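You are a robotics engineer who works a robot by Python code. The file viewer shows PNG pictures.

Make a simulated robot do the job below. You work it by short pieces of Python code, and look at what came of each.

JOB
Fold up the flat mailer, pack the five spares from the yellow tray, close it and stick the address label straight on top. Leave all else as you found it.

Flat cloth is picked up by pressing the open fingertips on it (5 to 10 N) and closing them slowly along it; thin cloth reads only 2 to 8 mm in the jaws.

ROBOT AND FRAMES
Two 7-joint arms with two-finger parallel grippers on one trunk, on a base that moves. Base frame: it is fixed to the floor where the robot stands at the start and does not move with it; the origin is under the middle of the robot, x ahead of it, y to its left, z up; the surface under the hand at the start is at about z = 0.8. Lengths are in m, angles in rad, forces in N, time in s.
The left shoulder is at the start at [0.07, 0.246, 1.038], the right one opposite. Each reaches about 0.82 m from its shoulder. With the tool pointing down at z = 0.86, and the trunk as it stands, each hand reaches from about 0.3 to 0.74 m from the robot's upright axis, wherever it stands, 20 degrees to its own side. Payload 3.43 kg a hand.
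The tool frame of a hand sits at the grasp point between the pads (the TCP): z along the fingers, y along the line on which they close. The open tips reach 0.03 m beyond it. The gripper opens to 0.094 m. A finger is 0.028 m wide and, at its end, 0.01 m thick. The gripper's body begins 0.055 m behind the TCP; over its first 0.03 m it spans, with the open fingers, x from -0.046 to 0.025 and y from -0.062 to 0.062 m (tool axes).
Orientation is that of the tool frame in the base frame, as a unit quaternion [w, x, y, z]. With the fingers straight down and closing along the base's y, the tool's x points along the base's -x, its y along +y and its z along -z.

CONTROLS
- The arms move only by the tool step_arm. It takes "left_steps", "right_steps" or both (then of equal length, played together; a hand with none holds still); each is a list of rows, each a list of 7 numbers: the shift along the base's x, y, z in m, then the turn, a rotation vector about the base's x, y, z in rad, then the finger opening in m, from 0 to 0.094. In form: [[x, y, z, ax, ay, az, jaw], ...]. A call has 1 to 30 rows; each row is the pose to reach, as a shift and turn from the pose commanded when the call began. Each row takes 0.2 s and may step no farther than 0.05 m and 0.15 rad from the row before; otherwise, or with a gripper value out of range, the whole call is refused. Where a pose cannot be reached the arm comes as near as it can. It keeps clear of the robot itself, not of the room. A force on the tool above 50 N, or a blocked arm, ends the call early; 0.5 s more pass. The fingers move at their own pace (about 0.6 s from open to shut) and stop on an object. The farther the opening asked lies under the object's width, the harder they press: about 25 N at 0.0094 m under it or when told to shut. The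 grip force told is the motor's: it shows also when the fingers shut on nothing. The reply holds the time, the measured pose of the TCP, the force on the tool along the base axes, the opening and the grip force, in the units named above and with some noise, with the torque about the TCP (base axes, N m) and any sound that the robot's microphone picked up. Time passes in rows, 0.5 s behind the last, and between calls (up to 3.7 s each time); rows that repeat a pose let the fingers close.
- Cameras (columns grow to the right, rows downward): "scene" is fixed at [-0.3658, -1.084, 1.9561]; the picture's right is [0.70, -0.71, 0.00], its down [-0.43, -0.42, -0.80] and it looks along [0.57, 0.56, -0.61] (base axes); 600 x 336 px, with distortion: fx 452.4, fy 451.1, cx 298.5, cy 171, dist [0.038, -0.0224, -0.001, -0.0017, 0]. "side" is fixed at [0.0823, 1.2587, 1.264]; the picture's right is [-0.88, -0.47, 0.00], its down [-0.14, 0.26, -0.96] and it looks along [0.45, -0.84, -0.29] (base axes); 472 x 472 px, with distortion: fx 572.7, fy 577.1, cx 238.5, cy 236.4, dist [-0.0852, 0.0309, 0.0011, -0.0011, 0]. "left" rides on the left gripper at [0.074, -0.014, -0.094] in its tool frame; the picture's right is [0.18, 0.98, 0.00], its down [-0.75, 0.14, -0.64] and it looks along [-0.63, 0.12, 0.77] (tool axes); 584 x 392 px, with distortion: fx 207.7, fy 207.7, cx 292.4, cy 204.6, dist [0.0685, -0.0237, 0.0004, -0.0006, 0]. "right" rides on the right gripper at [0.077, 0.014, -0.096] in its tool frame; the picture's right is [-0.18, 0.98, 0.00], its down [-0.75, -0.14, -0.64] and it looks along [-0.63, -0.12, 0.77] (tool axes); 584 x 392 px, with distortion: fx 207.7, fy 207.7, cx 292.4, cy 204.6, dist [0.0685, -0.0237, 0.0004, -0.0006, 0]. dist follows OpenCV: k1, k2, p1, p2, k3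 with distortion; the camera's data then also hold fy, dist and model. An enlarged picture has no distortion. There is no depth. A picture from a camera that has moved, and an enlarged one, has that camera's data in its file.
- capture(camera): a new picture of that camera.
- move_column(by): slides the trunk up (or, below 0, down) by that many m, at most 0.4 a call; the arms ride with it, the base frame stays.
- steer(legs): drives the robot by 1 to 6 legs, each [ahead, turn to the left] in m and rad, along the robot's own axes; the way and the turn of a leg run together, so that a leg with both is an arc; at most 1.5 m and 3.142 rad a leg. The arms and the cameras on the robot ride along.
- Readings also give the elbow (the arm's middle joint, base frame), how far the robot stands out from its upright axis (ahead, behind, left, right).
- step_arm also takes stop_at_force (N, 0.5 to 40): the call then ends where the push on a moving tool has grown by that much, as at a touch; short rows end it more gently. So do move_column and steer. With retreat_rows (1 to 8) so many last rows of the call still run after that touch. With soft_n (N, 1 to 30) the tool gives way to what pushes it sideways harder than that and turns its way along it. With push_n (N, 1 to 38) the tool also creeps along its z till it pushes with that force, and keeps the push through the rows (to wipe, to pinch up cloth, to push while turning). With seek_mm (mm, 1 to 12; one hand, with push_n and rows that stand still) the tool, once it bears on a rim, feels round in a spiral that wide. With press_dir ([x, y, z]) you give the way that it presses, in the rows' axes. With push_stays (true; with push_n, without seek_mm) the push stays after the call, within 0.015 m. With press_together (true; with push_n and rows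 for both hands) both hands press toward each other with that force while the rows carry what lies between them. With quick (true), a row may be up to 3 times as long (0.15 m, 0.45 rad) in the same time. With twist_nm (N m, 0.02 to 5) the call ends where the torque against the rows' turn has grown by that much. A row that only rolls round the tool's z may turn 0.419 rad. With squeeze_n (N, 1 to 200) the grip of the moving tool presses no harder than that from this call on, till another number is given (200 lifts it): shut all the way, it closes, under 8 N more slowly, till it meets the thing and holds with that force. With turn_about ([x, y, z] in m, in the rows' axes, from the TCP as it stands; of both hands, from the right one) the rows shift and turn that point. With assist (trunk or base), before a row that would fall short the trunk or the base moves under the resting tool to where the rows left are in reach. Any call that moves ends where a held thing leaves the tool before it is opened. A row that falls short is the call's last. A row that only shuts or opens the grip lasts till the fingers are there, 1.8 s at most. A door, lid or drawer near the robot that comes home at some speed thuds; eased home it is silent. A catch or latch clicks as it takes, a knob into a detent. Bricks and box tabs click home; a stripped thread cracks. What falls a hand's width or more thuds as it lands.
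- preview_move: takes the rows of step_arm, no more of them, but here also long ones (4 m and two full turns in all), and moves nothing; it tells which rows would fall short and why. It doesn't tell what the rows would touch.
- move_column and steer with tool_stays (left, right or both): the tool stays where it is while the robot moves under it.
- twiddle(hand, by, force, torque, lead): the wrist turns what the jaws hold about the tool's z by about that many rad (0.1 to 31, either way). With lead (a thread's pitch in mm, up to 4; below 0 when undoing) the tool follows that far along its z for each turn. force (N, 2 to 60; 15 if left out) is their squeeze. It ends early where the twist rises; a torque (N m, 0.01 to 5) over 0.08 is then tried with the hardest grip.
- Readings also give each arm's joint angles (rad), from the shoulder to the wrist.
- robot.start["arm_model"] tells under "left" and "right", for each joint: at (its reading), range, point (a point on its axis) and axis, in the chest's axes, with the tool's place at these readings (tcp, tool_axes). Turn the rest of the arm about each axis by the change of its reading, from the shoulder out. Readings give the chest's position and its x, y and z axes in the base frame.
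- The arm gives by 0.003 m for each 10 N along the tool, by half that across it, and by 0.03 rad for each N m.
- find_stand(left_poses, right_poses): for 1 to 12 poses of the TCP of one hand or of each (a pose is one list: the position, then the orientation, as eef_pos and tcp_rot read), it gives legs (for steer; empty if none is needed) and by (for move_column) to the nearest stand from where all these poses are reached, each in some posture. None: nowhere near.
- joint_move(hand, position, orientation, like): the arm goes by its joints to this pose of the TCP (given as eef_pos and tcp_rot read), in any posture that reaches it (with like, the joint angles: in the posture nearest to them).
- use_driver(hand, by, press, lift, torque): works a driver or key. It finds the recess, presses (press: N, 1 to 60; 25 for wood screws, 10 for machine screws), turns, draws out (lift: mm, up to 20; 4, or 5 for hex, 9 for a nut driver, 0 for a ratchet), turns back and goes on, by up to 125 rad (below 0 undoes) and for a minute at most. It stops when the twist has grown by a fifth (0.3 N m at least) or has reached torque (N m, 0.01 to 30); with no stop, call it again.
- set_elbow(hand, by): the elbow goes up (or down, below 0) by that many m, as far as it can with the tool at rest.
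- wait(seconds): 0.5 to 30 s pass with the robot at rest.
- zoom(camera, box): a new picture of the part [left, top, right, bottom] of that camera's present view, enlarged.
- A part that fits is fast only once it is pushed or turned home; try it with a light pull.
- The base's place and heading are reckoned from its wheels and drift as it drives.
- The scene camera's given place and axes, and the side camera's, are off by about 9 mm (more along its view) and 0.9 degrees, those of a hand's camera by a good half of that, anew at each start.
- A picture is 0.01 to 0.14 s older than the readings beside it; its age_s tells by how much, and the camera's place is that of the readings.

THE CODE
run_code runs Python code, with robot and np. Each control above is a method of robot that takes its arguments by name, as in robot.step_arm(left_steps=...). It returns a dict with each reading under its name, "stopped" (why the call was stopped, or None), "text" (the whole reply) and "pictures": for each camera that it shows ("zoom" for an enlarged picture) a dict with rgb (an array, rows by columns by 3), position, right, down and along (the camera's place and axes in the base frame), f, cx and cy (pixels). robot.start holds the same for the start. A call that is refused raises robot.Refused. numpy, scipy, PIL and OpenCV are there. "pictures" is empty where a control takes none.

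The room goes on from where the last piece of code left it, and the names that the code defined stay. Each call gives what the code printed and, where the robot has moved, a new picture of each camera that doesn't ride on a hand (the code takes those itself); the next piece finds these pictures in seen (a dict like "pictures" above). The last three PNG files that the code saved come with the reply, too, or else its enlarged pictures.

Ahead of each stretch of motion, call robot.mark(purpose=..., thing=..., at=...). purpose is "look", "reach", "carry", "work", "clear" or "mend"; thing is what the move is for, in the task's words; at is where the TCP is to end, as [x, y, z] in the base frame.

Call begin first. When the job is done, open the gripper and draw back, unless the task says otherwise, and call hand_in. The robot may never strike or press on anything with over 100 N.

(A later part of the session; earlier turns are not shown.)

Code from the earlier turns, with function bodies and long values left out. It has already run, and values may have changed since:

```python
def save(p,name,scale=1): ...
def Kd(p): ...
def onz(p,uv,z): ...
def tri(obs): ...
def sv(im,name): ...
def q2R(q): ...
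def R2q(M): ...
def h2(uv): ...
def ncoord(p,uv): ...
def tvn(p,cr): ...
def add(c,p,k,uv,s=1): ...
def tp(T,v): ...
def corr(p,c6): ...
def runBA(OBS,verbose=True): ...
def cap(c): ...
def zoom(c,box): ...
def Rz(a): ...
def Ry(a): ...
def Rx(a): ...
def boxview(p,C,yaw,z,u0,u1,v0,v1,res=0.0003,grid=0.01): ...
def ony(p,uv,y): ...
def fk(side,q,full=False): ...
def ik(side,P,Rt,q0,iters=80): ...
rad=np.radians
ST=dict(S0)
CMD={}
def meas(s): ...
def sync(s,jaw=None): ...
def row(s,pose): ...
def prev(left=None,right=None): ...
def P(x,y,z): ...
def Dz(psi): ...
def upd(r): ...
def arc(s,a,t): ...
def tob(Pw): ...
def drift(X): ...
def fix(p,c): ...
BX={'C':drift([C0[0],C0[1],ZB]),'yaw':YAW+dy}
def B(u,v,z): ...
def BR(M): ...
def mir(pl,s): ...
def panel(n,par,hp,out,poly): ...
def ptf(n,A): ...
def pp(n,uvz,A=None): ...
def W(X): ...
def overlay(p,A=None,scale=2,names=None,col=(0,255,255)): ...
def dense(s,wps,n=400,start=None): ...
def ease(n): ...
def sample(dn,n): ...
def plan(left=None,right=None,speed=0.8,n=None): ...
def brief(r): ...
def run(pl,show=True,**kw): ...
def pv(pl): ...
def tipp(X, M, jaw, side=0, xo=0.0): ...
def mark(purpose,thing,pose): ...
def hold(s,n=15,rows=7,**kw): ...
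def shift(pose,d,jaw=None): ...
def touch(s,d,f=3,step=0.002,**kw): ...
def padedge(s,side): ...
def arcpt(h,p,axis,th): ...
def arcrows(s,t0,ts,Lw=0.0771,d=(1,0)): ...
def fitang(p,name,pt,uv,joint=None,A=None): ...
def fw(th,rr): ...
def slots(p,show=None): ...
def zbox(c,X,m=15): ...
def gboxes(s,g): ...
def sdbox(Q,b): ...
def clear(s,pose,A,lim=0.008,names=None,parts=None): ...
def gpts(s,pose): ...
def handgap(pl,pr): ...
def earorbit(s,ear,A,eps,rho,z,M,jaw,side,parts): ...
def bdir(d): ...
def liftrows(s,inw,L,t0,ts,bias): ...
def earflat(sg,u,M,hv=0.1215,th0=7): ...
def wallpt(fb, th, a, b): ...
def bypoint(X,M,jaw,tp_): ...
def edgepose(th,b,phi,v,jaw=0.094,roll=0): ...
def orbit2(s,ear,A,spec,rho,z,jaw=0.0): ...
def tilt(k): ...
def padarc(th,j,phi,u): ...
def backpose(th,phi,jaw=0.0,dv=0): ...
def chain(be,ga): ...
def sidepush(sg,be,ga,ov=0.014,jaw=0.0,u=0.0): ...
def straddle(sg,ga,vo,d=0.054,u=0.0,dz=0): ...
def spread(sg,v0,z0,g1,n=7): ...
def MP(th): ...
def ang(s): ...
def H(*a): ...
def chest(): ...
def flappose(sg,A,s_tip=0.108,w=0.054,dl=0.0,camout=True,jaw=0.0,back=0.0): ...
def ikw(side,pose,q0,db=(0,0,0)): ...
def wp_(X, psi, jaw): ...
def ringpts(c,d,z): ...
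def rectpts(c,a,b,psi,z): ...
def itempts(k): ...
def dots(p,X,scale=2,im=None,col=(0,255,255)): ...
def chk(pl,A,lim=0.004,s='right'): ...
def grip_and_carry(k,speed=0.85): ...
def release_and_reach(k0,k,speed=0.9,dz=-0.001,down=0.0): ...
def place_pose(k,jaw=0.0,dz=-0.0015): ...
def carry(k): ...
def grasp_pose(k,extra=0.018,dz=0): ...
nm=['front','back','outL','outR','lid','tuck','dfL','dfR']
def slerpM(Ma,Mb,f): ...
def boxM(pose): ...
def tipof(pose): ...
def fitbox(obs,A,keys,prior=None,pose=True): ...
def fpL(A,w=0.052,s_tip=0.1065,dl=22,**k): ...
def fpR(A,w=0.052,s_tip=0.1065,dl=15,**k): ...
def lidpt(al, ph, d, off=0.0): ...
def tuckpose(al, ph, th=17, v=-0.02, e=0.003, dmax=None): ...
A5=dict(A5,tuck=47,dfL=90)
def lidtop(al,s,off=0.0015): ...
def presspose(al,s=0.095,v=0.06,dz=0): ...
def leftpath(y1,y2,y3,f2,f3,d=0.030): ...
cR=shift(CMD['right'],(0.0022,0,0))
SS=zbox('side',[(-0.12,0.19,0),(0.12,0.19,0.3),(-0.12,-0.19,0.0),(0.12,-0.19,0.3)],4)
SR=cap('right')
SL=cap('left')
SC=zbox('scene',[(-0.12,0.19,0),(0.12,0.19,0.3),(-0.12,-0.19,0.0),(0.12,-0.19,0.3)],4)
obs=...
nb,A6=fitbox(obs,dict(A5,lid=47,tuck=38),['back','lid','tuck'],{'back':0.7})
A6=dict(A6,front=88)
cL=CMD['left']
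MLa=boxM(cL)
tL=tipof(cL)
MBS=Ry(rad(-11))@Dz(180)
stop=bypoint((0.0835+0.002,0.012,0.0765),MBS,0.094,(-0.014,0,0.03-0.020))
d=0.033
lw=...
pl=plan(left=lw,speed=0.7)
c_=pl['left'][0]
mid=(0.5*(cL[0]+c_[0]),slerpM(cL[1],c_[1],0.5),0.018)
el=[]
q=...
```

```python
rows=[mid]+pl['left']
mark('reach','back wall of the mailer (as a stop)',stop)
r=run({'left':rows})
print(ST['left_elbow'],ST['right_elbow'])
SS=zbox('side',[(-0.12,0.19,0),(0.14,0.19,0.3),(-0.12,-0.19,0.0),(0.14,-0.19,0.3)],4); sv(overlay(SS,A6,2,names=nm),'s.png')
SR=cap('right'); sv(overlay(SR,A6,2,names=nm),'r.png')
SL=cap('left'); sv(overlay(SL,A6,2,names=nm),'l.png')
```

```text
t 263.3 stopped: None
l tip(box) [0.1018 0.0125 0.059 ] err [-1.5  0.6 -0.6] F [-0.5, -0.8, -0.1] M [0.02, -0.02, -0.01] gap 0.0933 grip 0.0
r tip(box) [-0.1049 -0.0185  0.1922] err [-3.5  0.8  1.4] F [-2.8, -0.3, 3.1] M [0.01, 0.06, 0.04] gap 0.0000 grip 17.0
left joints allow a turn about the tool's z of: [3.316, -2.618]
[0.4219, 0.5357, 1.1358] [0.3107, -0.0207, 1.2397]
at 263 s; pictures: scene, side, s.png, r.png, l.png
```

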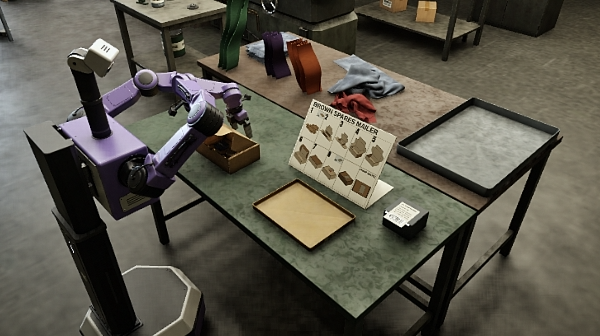

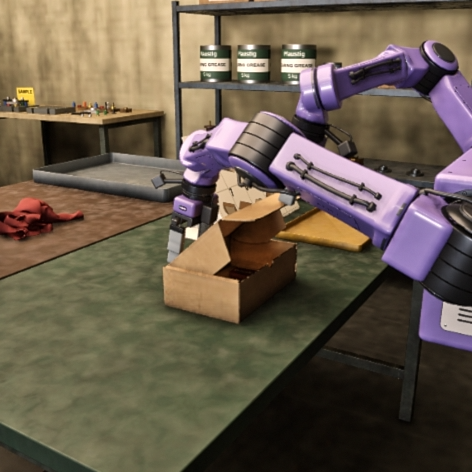

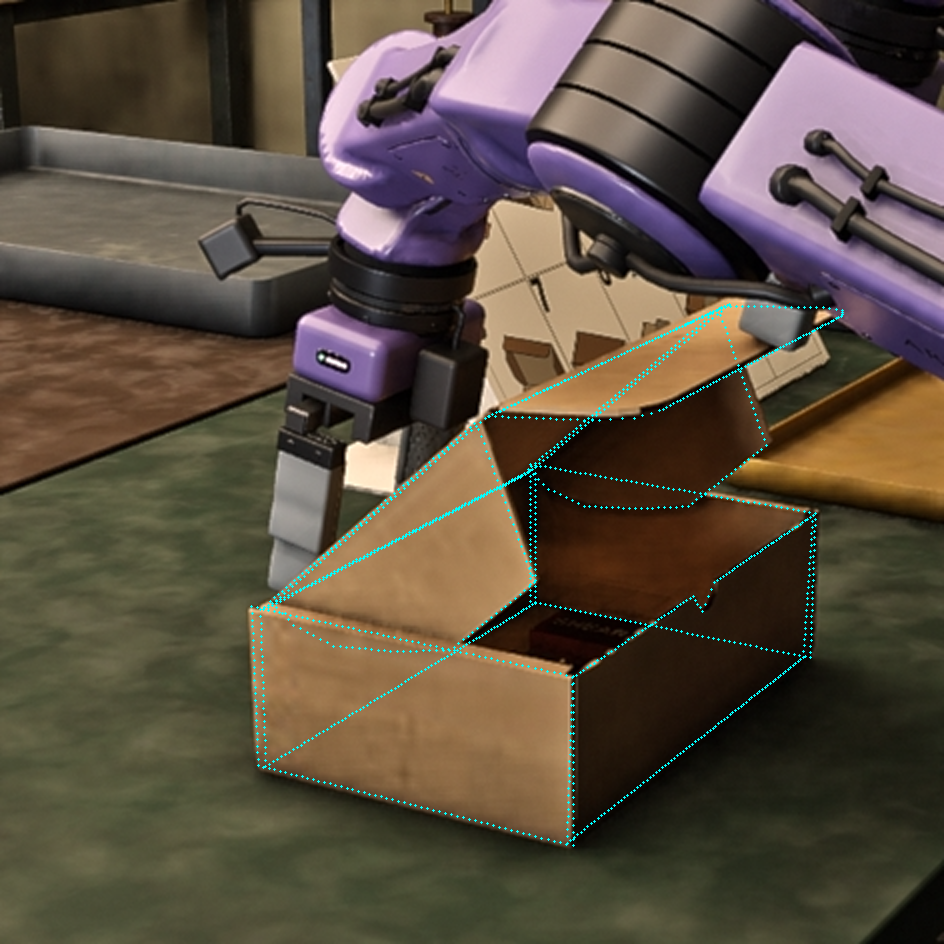

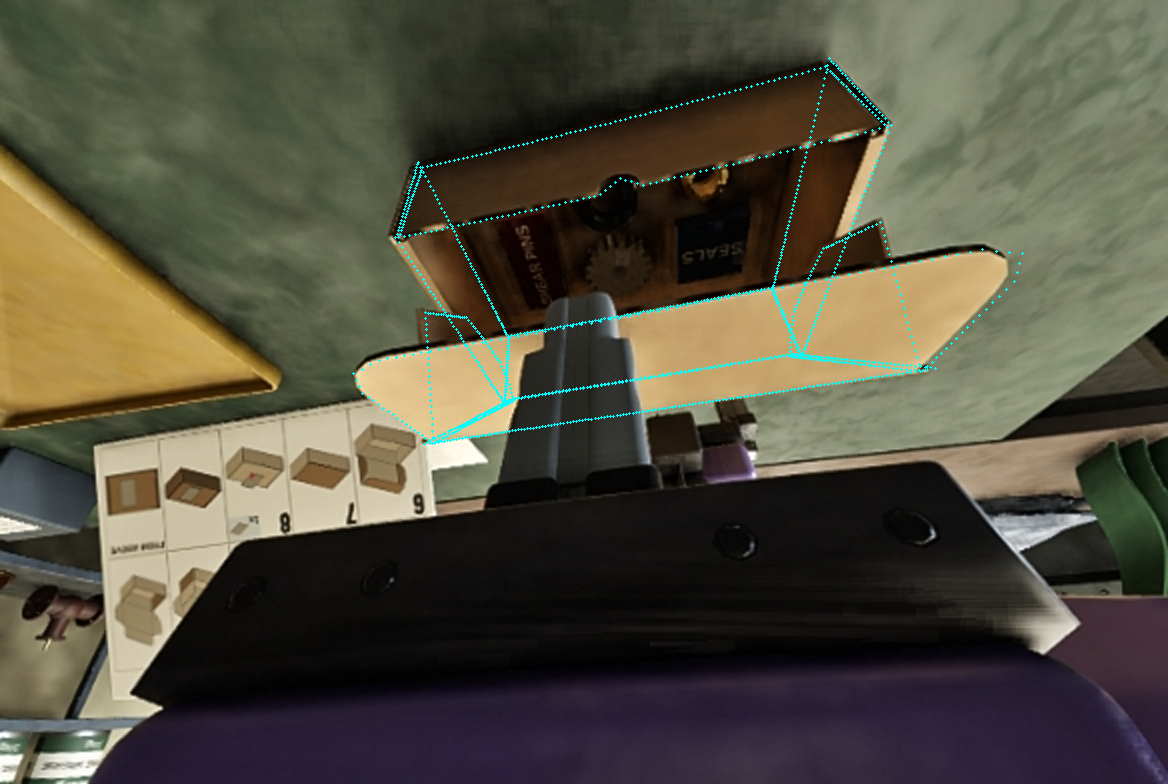

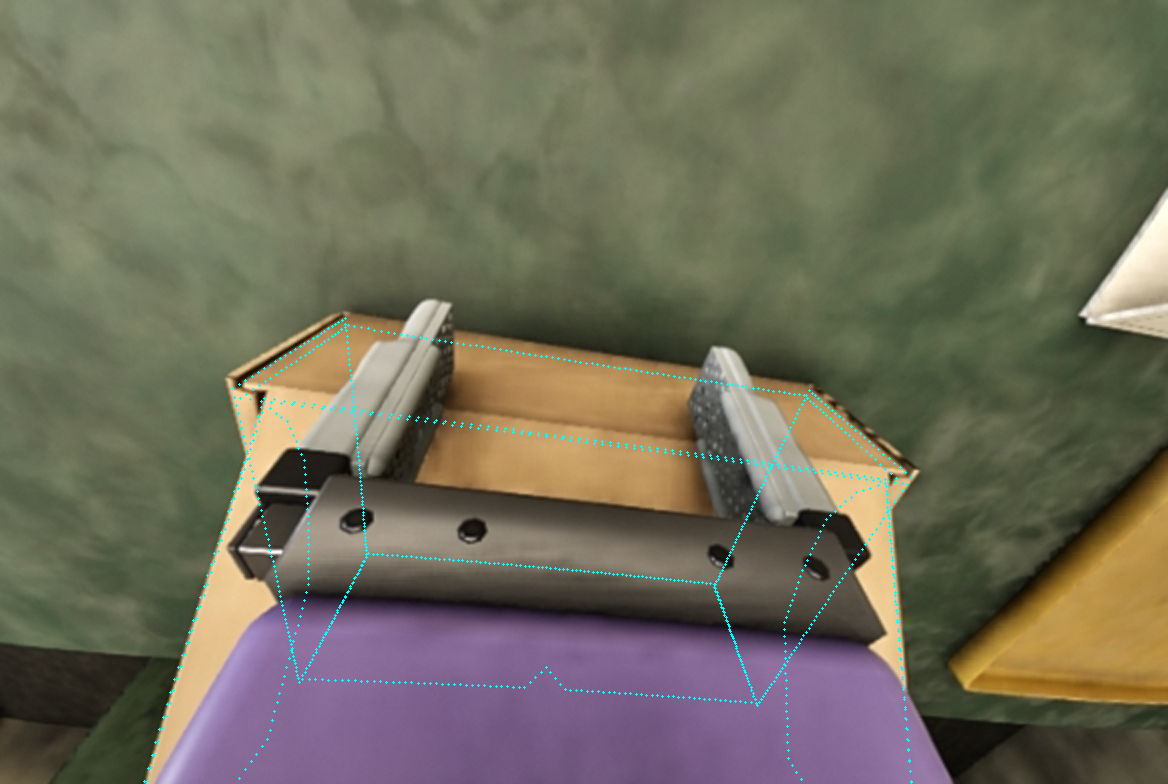

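```python
def tuckrow(al,ph,th,off):
    q_=tuckpose(al,ph,th,v=-0.0193,e=0.0005,dmax=None if (ph-al)<th else 0.0575)
    return shift(q_,(off[0],0,off[1]))
print(tipof(CMD['right']),tipof(tuckrow(42.4,36,17,(0.0035,-0.0012))))
key=[(42.5,39,17,.004),(42.7,45,17,.005),(43,52,17,.0058),(43,59,17,.006),(43,66,16,.006),(42.5,73,14,.006),(42,80,12,.006),(41,87,10,.006),(39.5,93,8,.006),(37.5,98.5,6,.006),(35,103,4,.006),(32.5,106,2,.006),(31,107.5,1,.006),(30.5,108,0,.006)]
rows=[tuckrow(a_,p_,t_,(o_,-0.0015)) for a_,p_,t_,o_ in key]
for q_,k_ in zip(rows,key): print(tipof(q_).round(4),lidpt(k_[0],k_[1],0.071,0.0015).round(4))
t=pv({'right':rows}); print(t,min(handgap(CMD['left'],b)[0] for b in rows))
if 'every row' in t:
    mark('work','tuck flap of the mailer',rows[-1])
    r=run({'right':rows})
    A7=dict(A6,back=90,lid=59.5,tuck=108)
    SS=zbox('side',[(-0.12,0.19,0),(0.14,0.19,0.2),(-0.12,-0.19,0.0),(0.14,-0.19,0.2)],4); sv(overlay(SS,A7,2,names=nm),'s.png')
    SR=cap('right'); sv(overlay(SR,A7,2,names=nm),'r.png')
    SC=zbox('scene',[(-0.12,0.19,0),(0.12,0.19,0.2),(-0.12,-0.19,0.0),(0.12,-0.19,0.2)],4); sv(overlay(SC,A7,2,names=nm),'c.png')
```

```text
[-0.1012 -0.0192  0.1908] [-0.1013 -0.0193  0.1907]
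[-0.1011 -0.0193  0.187 ] [-0.1055  0.1884]
[-0.0999 -0.0193  0.1803] [-0.1054  0.1816]
[-0.0979 -0.0193  0.1726] [-0.1042  0.1739]
[-0.096  -0.0193  0.1641] [-0.1025  0.1654]
[-0.0943 -0.0193  0.1573] [-0.0998  0.1572]
[-0.0922 -0.0193  0.1499] [-0.0967  0.1478]
[-0.0891 -0.0193  0.143 ] [-0.0925  0.139 ]
[-0.0858 -0.0193  0.1353] [-0.0879  0.1295]
[-0.0829 -0.0193  0.1277] [-0.0836  0.1202]
[-0.0802 -0.0193  0.1196] [-0.0793  0.1107]
[-0.078  -0.0193  0.1114] [-0.0756  0.1013]
[-0.0767 -0.0193  0.1042] [-0.073   0.0932]
[-0.076  -0.0193  0.1001] [-0.0716  0.0887]
[-0.0757 -0.0193  0.0989] [-0.0711  0.0872]
every row is in reach 45.0
t 266.4 stopped: None
l tip(box) [0.103  0.0118 0.06  ] err [-0.3 -0.1  0.4] F [1.7, -0.2, 1.8] M [-0.02, 0.0, 0.06] gap 0.0933 grip 0.4
r tip(box) [-0.0802 -0.0198  0.1003] err [-4.5 -0.5  1.4] F [-2.9, 1.9, 1.7] M [0.02, 0.04, -0.02] gap 0.0000 grip 17.4
right joints allow a turn about the tool's z of: [2.269, -3.316]
at 266 s; pictures: scene, side, s.png, r.png, c.png
```

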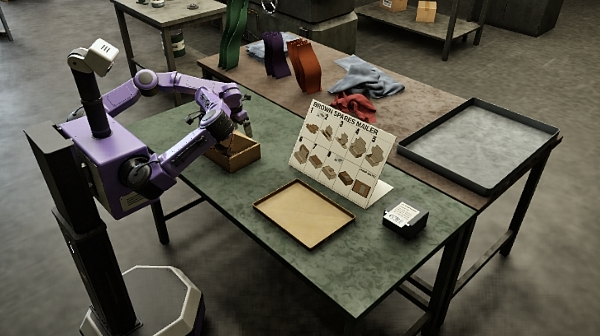

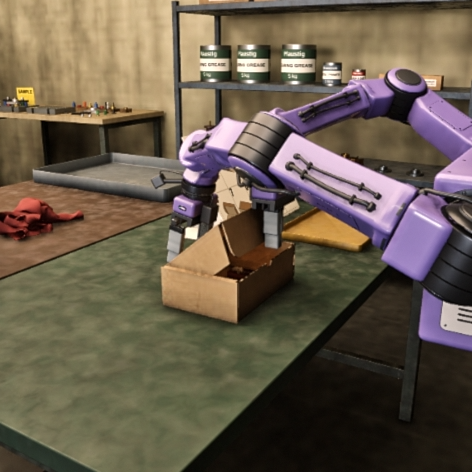

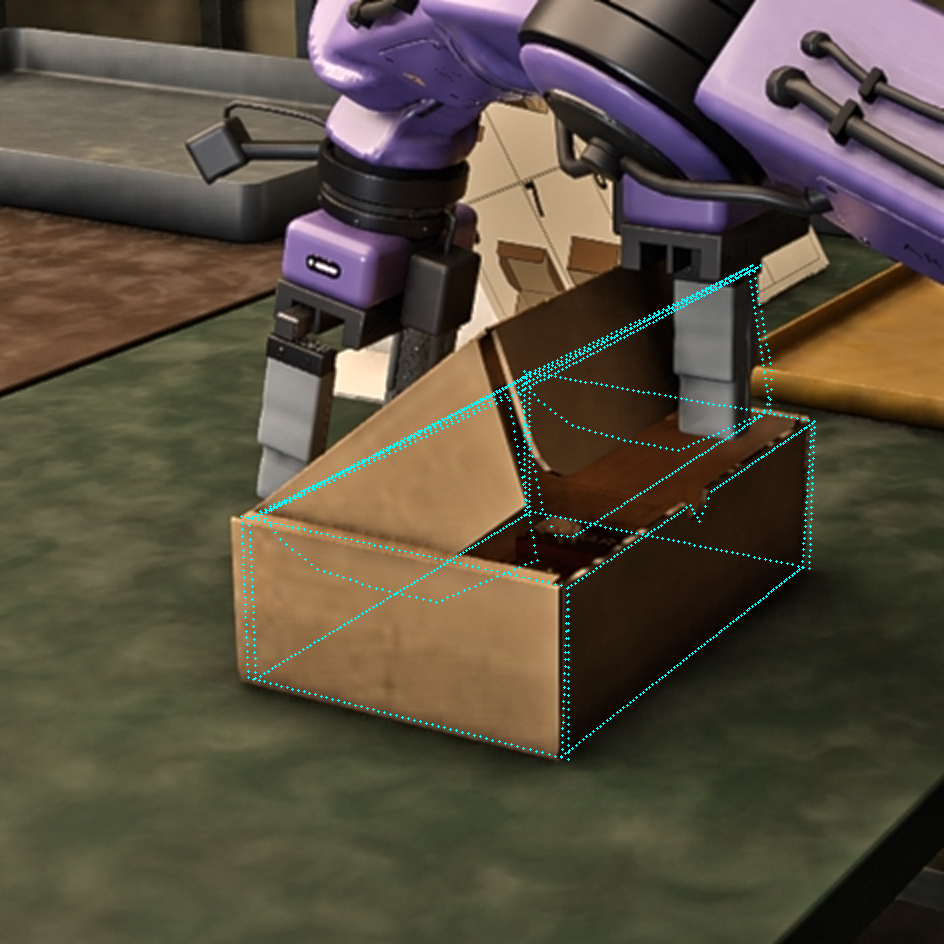

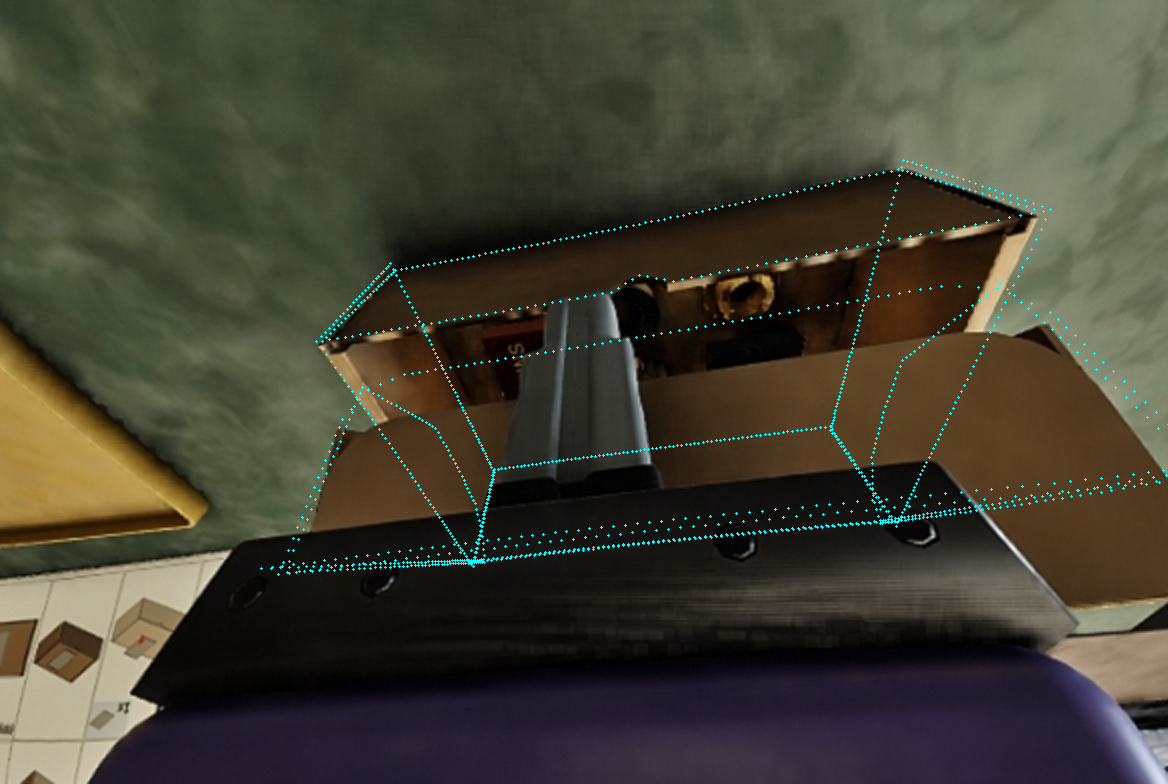

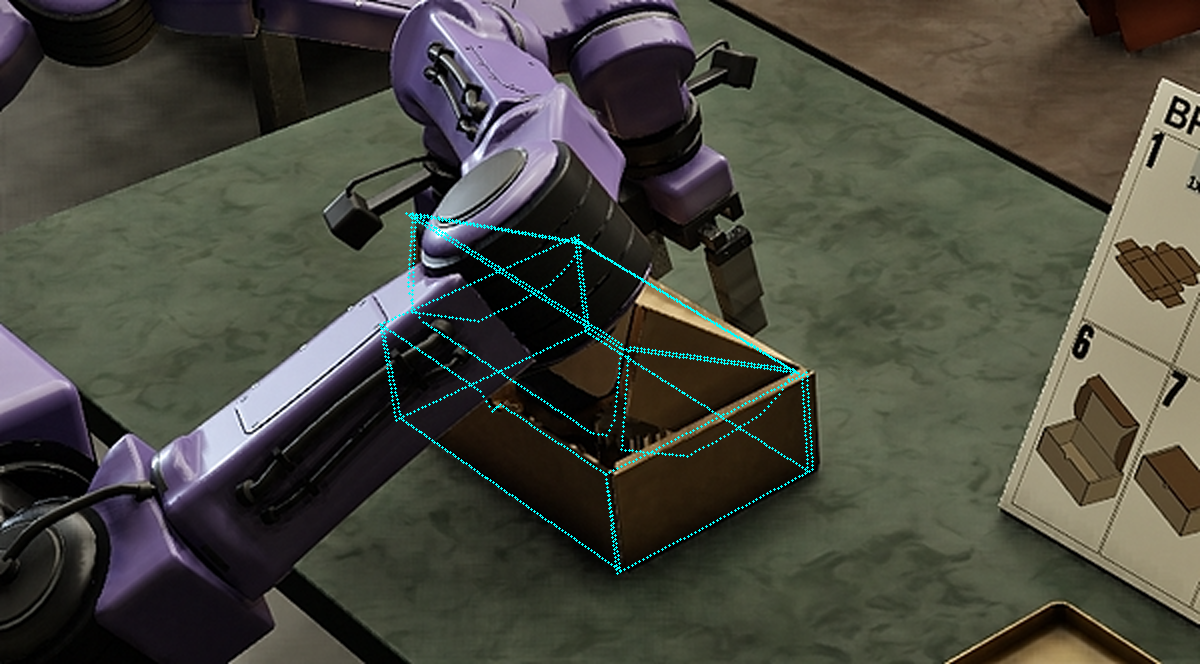

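```python
SL=cap('left'); save(SL,'l.png',2)
obs=[(SS,'outL',(0.083,0.203,-0.003),(231,517)),(SS,'outL',(-0.083,0.203,-0.003),(558,586)),(SS,'outL',(-0.083,0.125,-0.003),(558,756)),
 (SS,'lid',(0.315,0.116,-0.003),(489,328)),(SS,'tuck',(0.386,0.093,-0.003),(560,475)),(SS,'dfL',(0.285,0.184,-0.003),(527,507)),
 (SR,'outR',(-0.083,-0.203,-0.003),(319+4,347+5)),(SR,'outL',(-0.083,0.203,-0.003),(1037+4,217+5)),
 (SC,'outR',(0.083,-0.203,-0.003),(816,373)),(SC,'outR',(0.083,-0.125,-0.003),(819,471)),(SC,'outR',(-0.083,-0.125,-0.003),(624,573)),(SC,'lid',(0.315,-0.116,-0.003),(638,305))]
nb,A7=fitbox(obs,dict(A6,lid=48,tuck=105),['back','lid','tuck'],{'back':0.7}); BX.update(nb)
al=180-A7['back']-A7['lid']; print('alpha',al,lidpt(al,A7['tuck'],0.071,0.0015))
for s in('left','right'): print(s,tob(meas(s)[0]+0.03*meas(s)[1][:,2])[0].round(4),tipof(CMD[s]).round(4))
sv(overlay(SS,A7,2,names=nm),'s.png')
# the left hand's body in the side picture
pm,Rm=meas('left'); X=np.array([pm+Rm@np.array([x,y,z]) for x in(-0.046,-0.025) for y in(-0.03,0,0.03) for z in(-0.064,-0.102)])
z=zoom('side',[150,170,250,270]); sv(dots(z,X),'b.png')
```

```text
resid mm [0.8, 0.4, 1.3, 3.2, 2.2, 0.6, 3.5, 2.4, 1.3, 1.2, 0.6, 3.1]
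shift [ 0.0032 -0.0009] dyaw 0.00 {'back': 91.6, 'lid': 48.4, 'tuck': 111.8}
alpha 39.9750184438464 [-0.0629  0.1104]
left [0.0997 0.0127 0.06  ] [0.0998 0.0129 0.0595]
right [-0.0834 -0.0189  0.1003] [-0.0789 -0.0184  0.0989]
at 266 s; pictures: l.png, s.png, b.png
```

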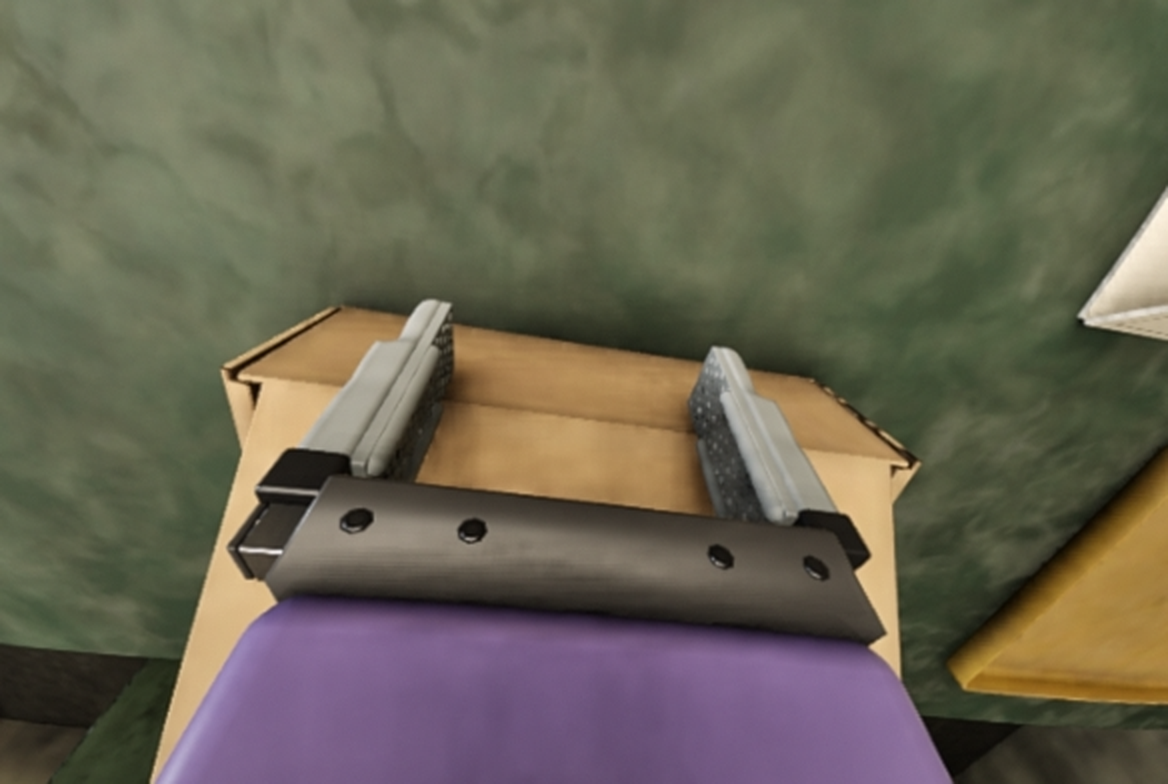

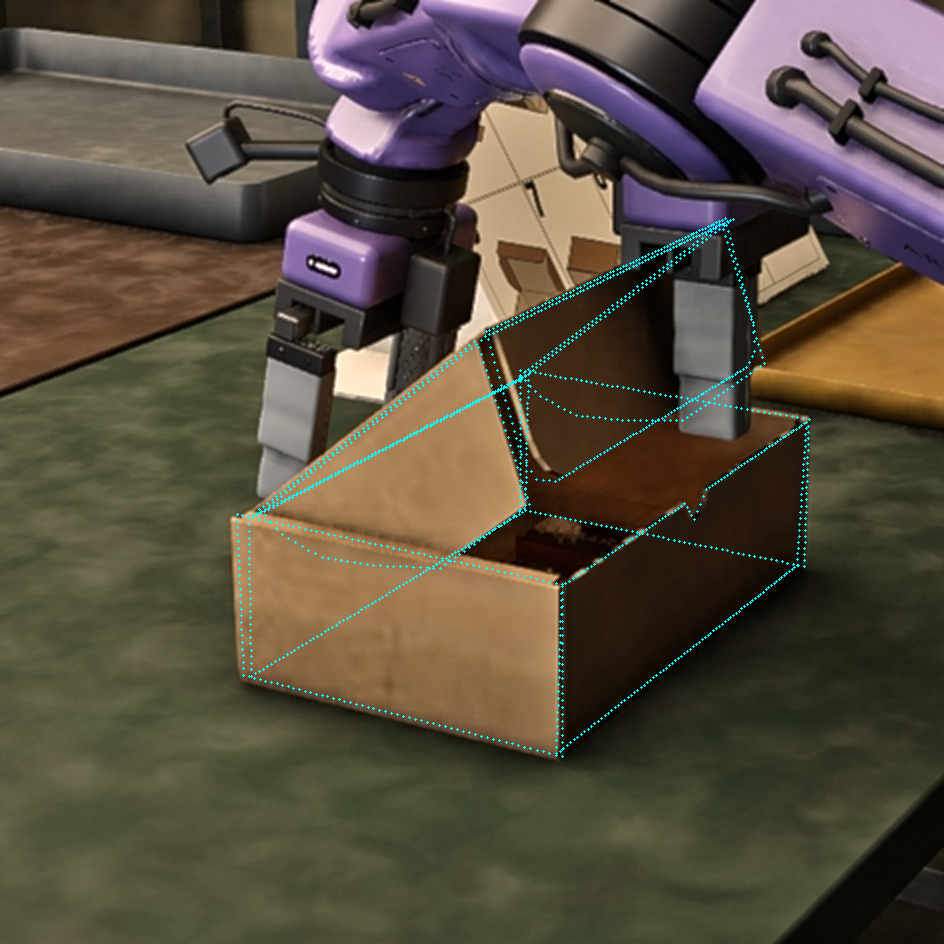

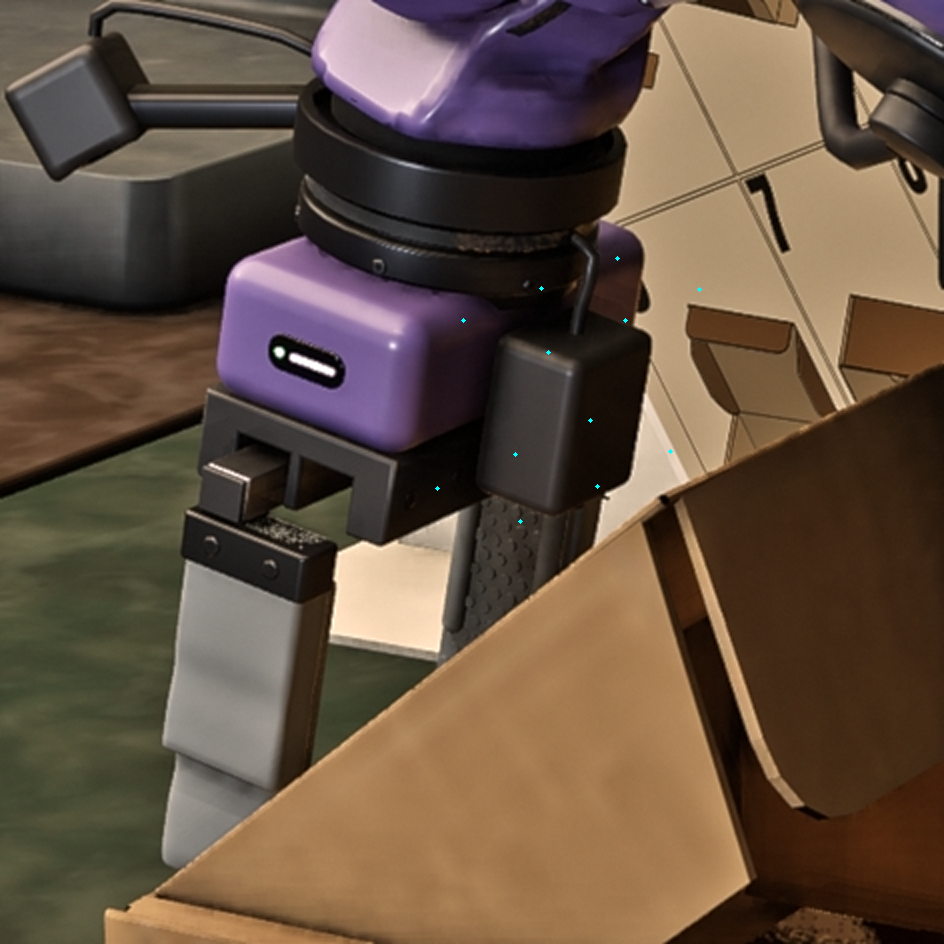

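```python
def hook(depth,pitch,ku=0.0823): return bypoint((ku,0.0129,0.0765),Ry(rad(-pitch))@Dz(180),0.094,(-0.014,0,0.03-depth))
print(tipof(hook(0.020,11)),tipof(CMD['left']))
dl_=[(0.026,11),(0.036,11.3),(0.045,11.7),(0.051,12),(0.055,12),(0.0585,12),(0.061,12),(0.062,12)]
rz=[0,0,0,0.002,0.007,0.012,0.015,0.0165]
cR=CMD['right']
pl={'left':[hook(*x) for x in dl_],'right':[shift(cR,(-0.0016*z_/0.0165,0,-z_)) for z_ in rz]}
t=pv(pl); print(t,[handgap(a,b)[0] for a,b in zip(pl['left'],pl['right'])])
if 'every row' in t:
    mark('work','lid of the mailer',pl['left'][-1])
    r=run(pl)
    A8=dict(A7,back=91,lid=59,tuck=109)
    SS=zbox('side',[(-0.12,0.19,0),(0.14,0.19,0.2),(-0.12,-0.19,0.0),(0.14,-0.19,0.2)],4); sv(overlay(SS,A8,2,names=nm),'s.png')
    SR=cap('right'); sv(overlay(SR,A8,2,names=nm),'r.png')
```

```text
[0.0999 0.0129 0.0595] [0.0998 0.0129 0.0595]
every row is in reach [46.1, 46.9, 47.2, 47.5, 48.9, 50.1, 50.9, 51.2]
t 268.4 stopped: None
l tip(box) [0.1066 0.0144 0.0228] err [-2.   1.7  4.1] F [0.9, 0.2, 7.4] M [0.01, 0.46, 0.01] gap 0.0933 grip 0.1
r tip(box) [-0.0845 -0.0184  0.0834] err [-4. -0.  1.] F [-1.9, 1.9, 0.6] M [-0.01, 0.03, 0.0] gap 0.0000 grip 17.5
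left joints allow a turn about the tool's z of: [3.316, -2.618]
right joints allow a turn about the tool's z of: [1.745, -3.142]
at 268 s; pictures: scene, side, s.png, r.png
```

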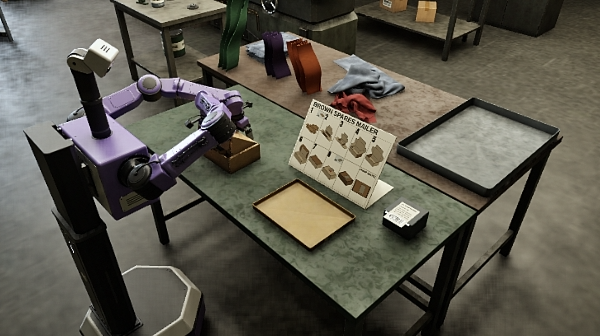

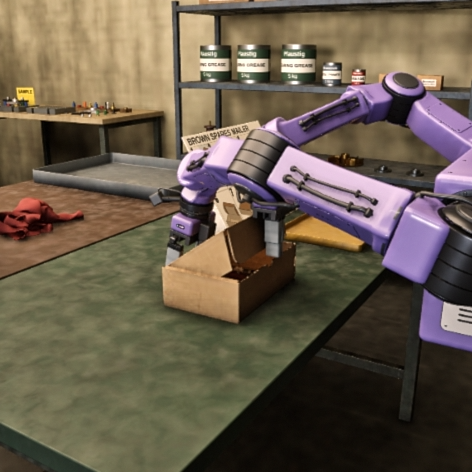

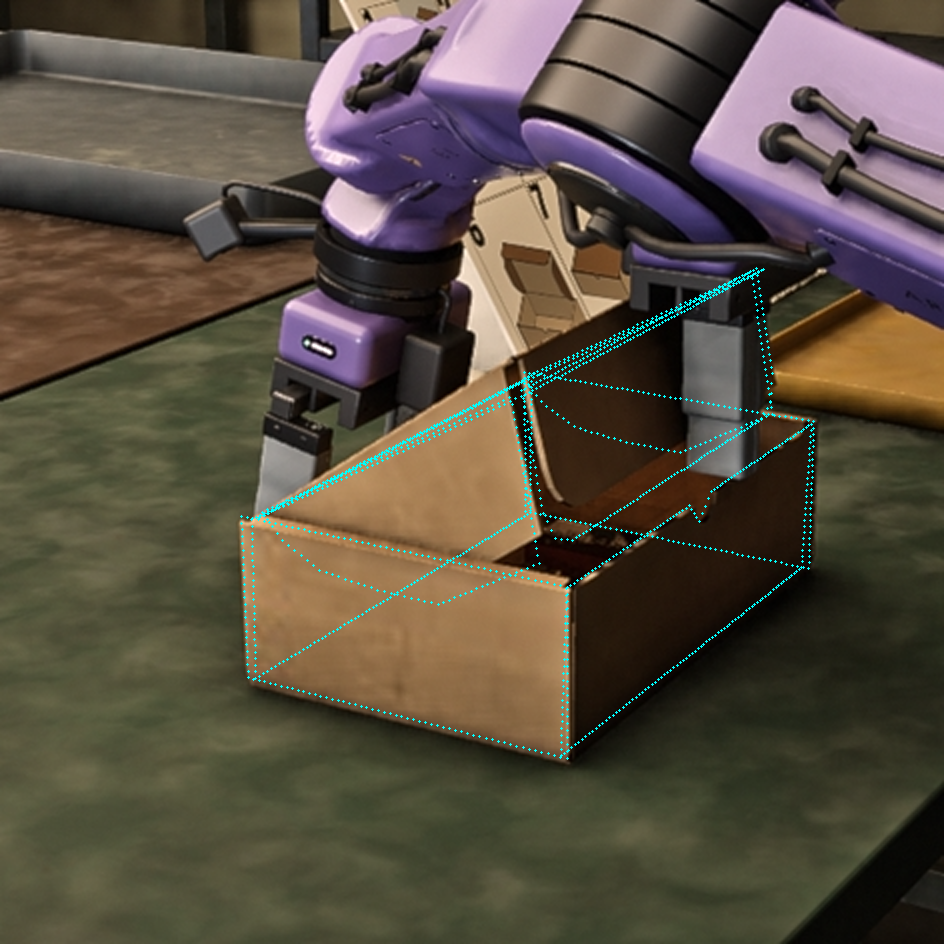

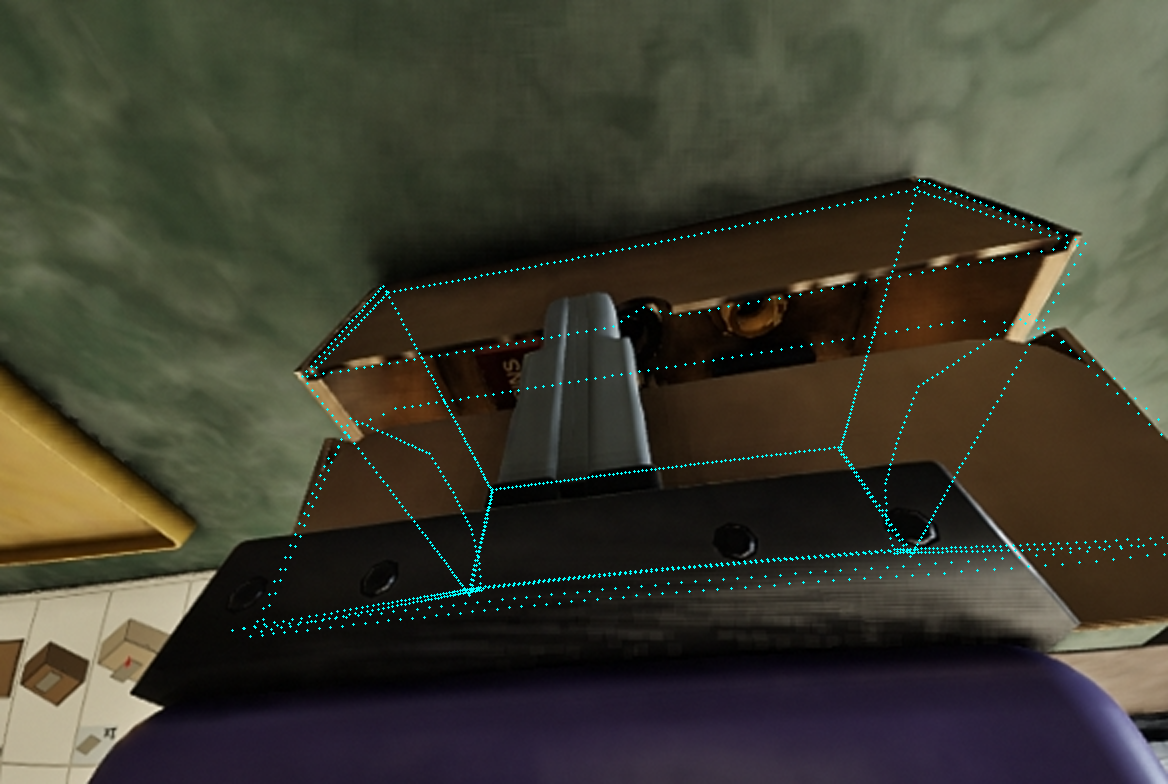

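```python
dl_=[(0.0635,12.6),(0.0655,13.5),(0.0675,14.5),(0.0695,15.5),(0.0715,16.4),(0.073,17),(0.0735,17.3)]
cR=CMD['right']
pl={'left':[hook(d_,p_,0.0823-0.002*(i+1)/7) for i,(d_,p_) in enumerate(dl_)],'right':[shift(cR,(-0.004*(i+1)/7,0,0)) for i in range(7)]}
t=pv(pl); print(t,[handgap(a,b)[0] for a,b in zip(pl['left'],pl['right'])],tipof(pl['left'][-1]))
if 'every row' in t:
    mark('work','lid of the mailer',pl['left'][-1])
    r=run(pl)
    A8=dict(A7,back=91,lid=68,tuck=106)
    SS=zbox('side',[(-0.12,0.19,0),(0.14,0.19,0.2),(-0.12,-0.19,0.0),(0.14,-0.19,0.2)],4); sv(overlay(SS,A8,2,names=nm),'s.png')
    SR=cap('right'); sv(overlay(SR,A8,2,names=nm),'r.png')
    SC=zbox('scene',[(-0.12,0.19,0),(0.12,0.19,0.2),(-0.12,-0.19,0.0),(0.12,-0.19,0.2)],4); save(SC,'c.png',2)
```

```text
every row is in reach [49.8, 47.6, 45.1, 42.7, 40.8, 39.6, 39.2] [0.1155 0.0129 0.0105]
t 270.1 stopped: None
l tip(box) [0.1121 0.0126 0.0159] err [-3.1 -0.   5.6] F [0.5, 0.4, 11.6] M [0.02, 0.66, 0.06] gap 0.0933 grip 0.1
r tip(box) [-0.0886 -0.0179  0.0848] err [-4.   0.5  2.4] F [-3.2, 0.2, 0.2] M [0.0, 0.07, -0.01] gap 0.0000 grip 17.4
left joints allow a turn about the tool's z of: [3.491, -2.443]
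right joints allow a turn about the tool's z of: [1.571, -3.142]
at 270 s; pictures: scene, side, s.png, r.png, c.png
```

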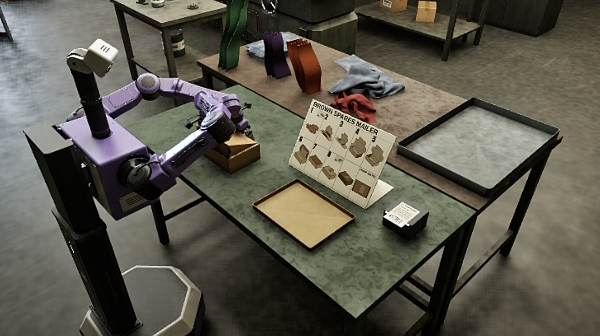

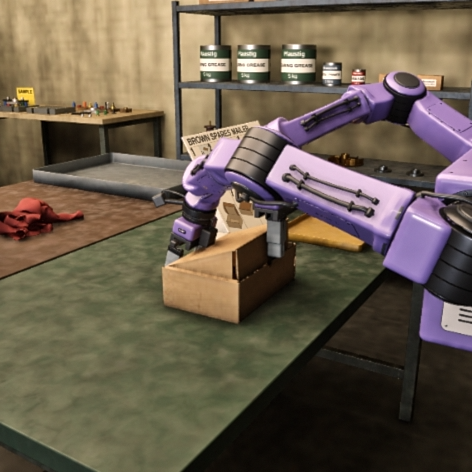

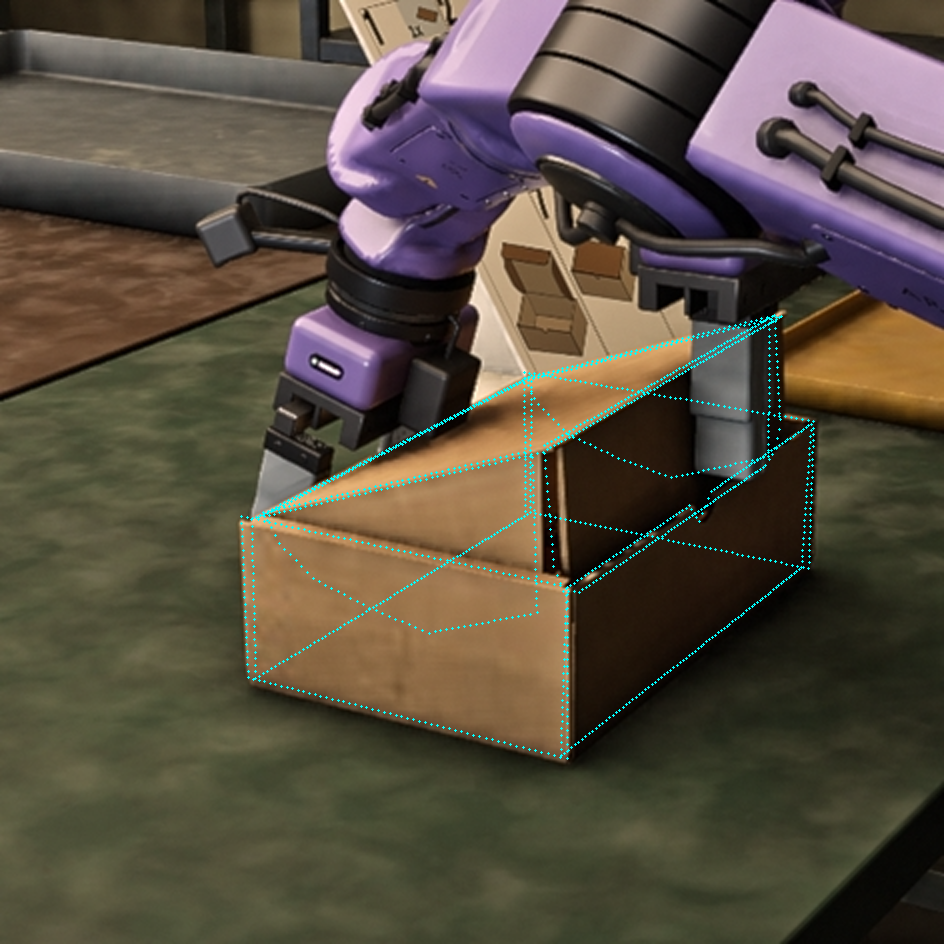

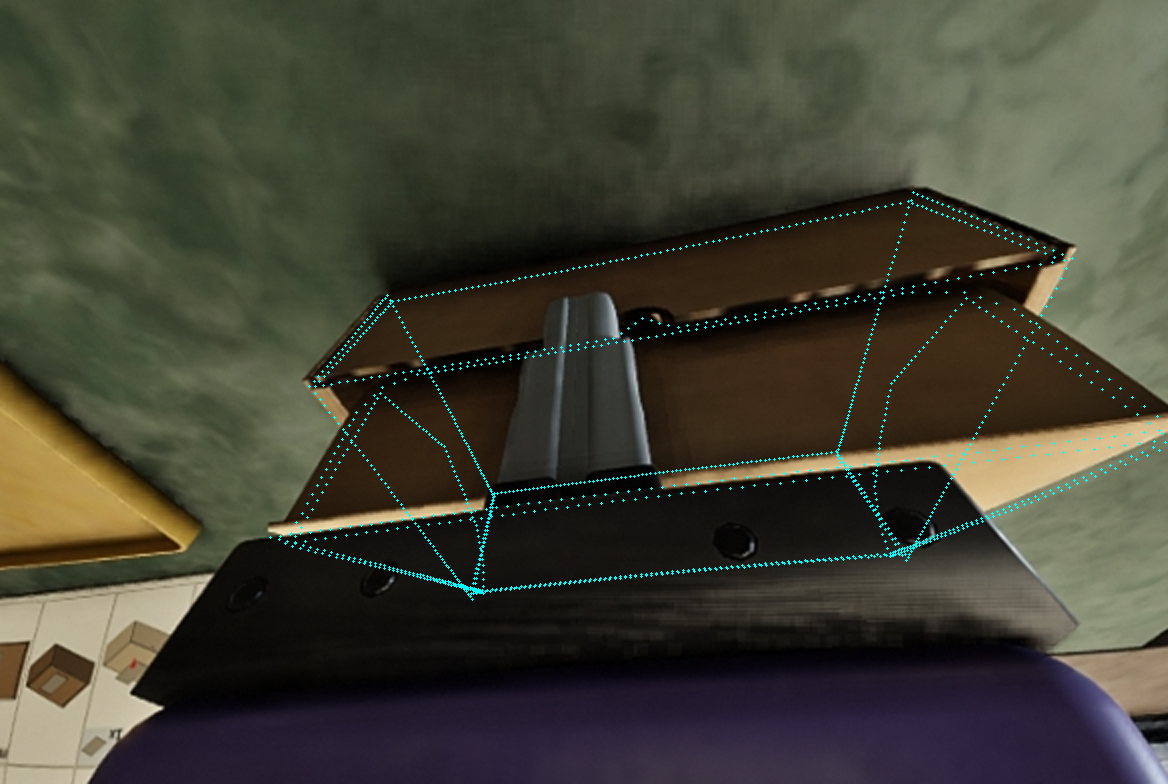

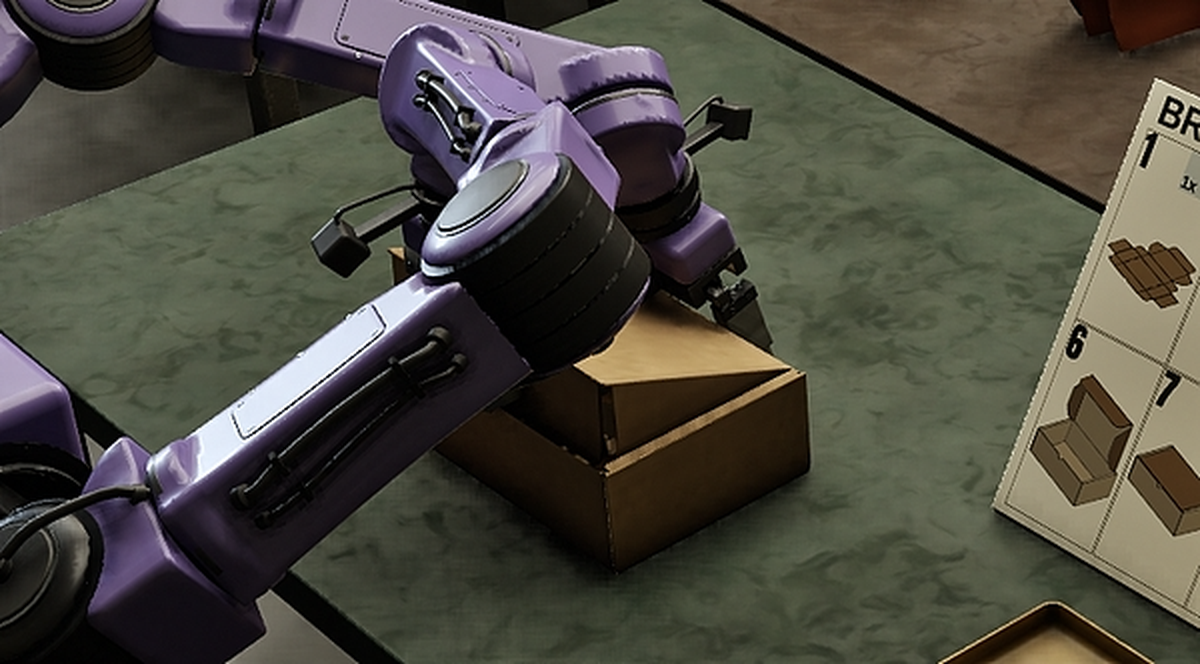

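```python
obs=[(SS,'outL',(0.083,0.203,-0.003),(240,522)),(SS,'outL',(-0.083,0.203,-0.003),(568,589)),(SS,'outL',(-0.083,0.125,-0.003),(568,762)),(SS,'lid',(0.315,0.116,-0.003),(545,451)),
 (SR,'outR',(-0.083,-0.203,-0.003),(303+4,383+5)),(SR,'outL',(-0.083,0.203,-0.003),(1076+4,246+5)),
 (SC,'outR',(0.083,-0.203,-0.003),(806,375)),(SC,'outR',(0.083,-0.125,-0.003),(809,471)),(SC,'outR',(-0.083,-0.125,-0.003),(616,574)),(SC,'lid',(0.315,-0.116,-0.003),(604,385))]
nb,A8=fitbox(obs,A8,['back','lid'],{'back':0.7}); BX.update(nb)
CMD['right']=shift(CMD['right'],(-0.002,0,0.001)); t0=tipof(CMD['right']); print(t0)
def rpress(al,dz=0,th=16,v=-0.05,s=0.135):
    c=lidtop(al,s); return tipp((c[0],v,c[1]+dz),MP(th),0.0,xo=0.0125)
rw=[tipp(t0+(-0.011,0,0.004),MP(1),0.0),tipp((-0.098,-0.026,0.115),MP(6),0.0),tipp((-0.085,-0.04,0.150),MP(12),0.0),tipp((-0.045,-0.048,0.152),MP(16),0.0),rpress(21,0.008)]
pa=plan(right=rw,speed=0.55)['right']
pb=[rpress(a_,-0.003*min(1,(21-a_)/6)) for a_ in(20,17,13.5,10,6.5,3.5,1.2,-0.2,-0.7)]
rows=pa+pb; t=pv({'right':rows}); mL=meas('left')+(0.094,)
print(t,[handgap(mL,b)[0] for b in rows]); print(chk({'right':pa},dict(A8,tuck=101),0.006))
if 'every row' in t:
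    mark('work','lid of the mailer',rows[-1])
    r=run({'right':rows})
    A9=dict(A8,back=90,lid=90,tuck=88)
    SS=zbox('side',[(-0.12,0.19,0),(0.14,0.19,0.14),(-0.12,-0.19,0.0),(0.14,-0.19,0.14)],4); save(SS,'s.png',2)
    SR=cap('right'); sv(overlay(SR,A9,2,names=['lid','front','outL','outR']),'r.png')
```

```text
resid mm [1.2, 0.7, 0.6, 0.6, 2.3, 1.8, 1.5, 1.5, 0.4, 1.5]
shift [-0.0018  0.0008] dyaw 0.14 {'back': 91.2, 'lid': 68.5}
[-0.0848 -0.019   0.0834]
every row is in reach [55.3, 63.7, 63.4, 53.1, 30.3, 18.4, 16.5, 20.3, 24.8, 29.4, 33.4, 36.9, 39.6, 41.4, 42.4, 42.8]
[(0, ('tuck', 'tipp', 5.7)), (0, ('tuck', 'tipm', 5.7))]
t 273.5 stopped: None
l tip(box) [0.1168 0.0119 0.011 ] err [-0.6  0.4  0.5] F [1.9, 0.1, -0.1] M [-0.04, 0.09, 0.09] gap 0.0933 grip 0.1
r tip(box) [-0.0431 -0.0493  0.0778] err [-1.   0.6  1.1] F [0.1, 0.0, 2.9] M [0.01, -0.02, 0.01] gap 0.0000 grip 17.5
right joints allow a turn about the tool's z of: [2.094, -3.665]
at 274 s; pictures: scene, side, s.png, r.png
```

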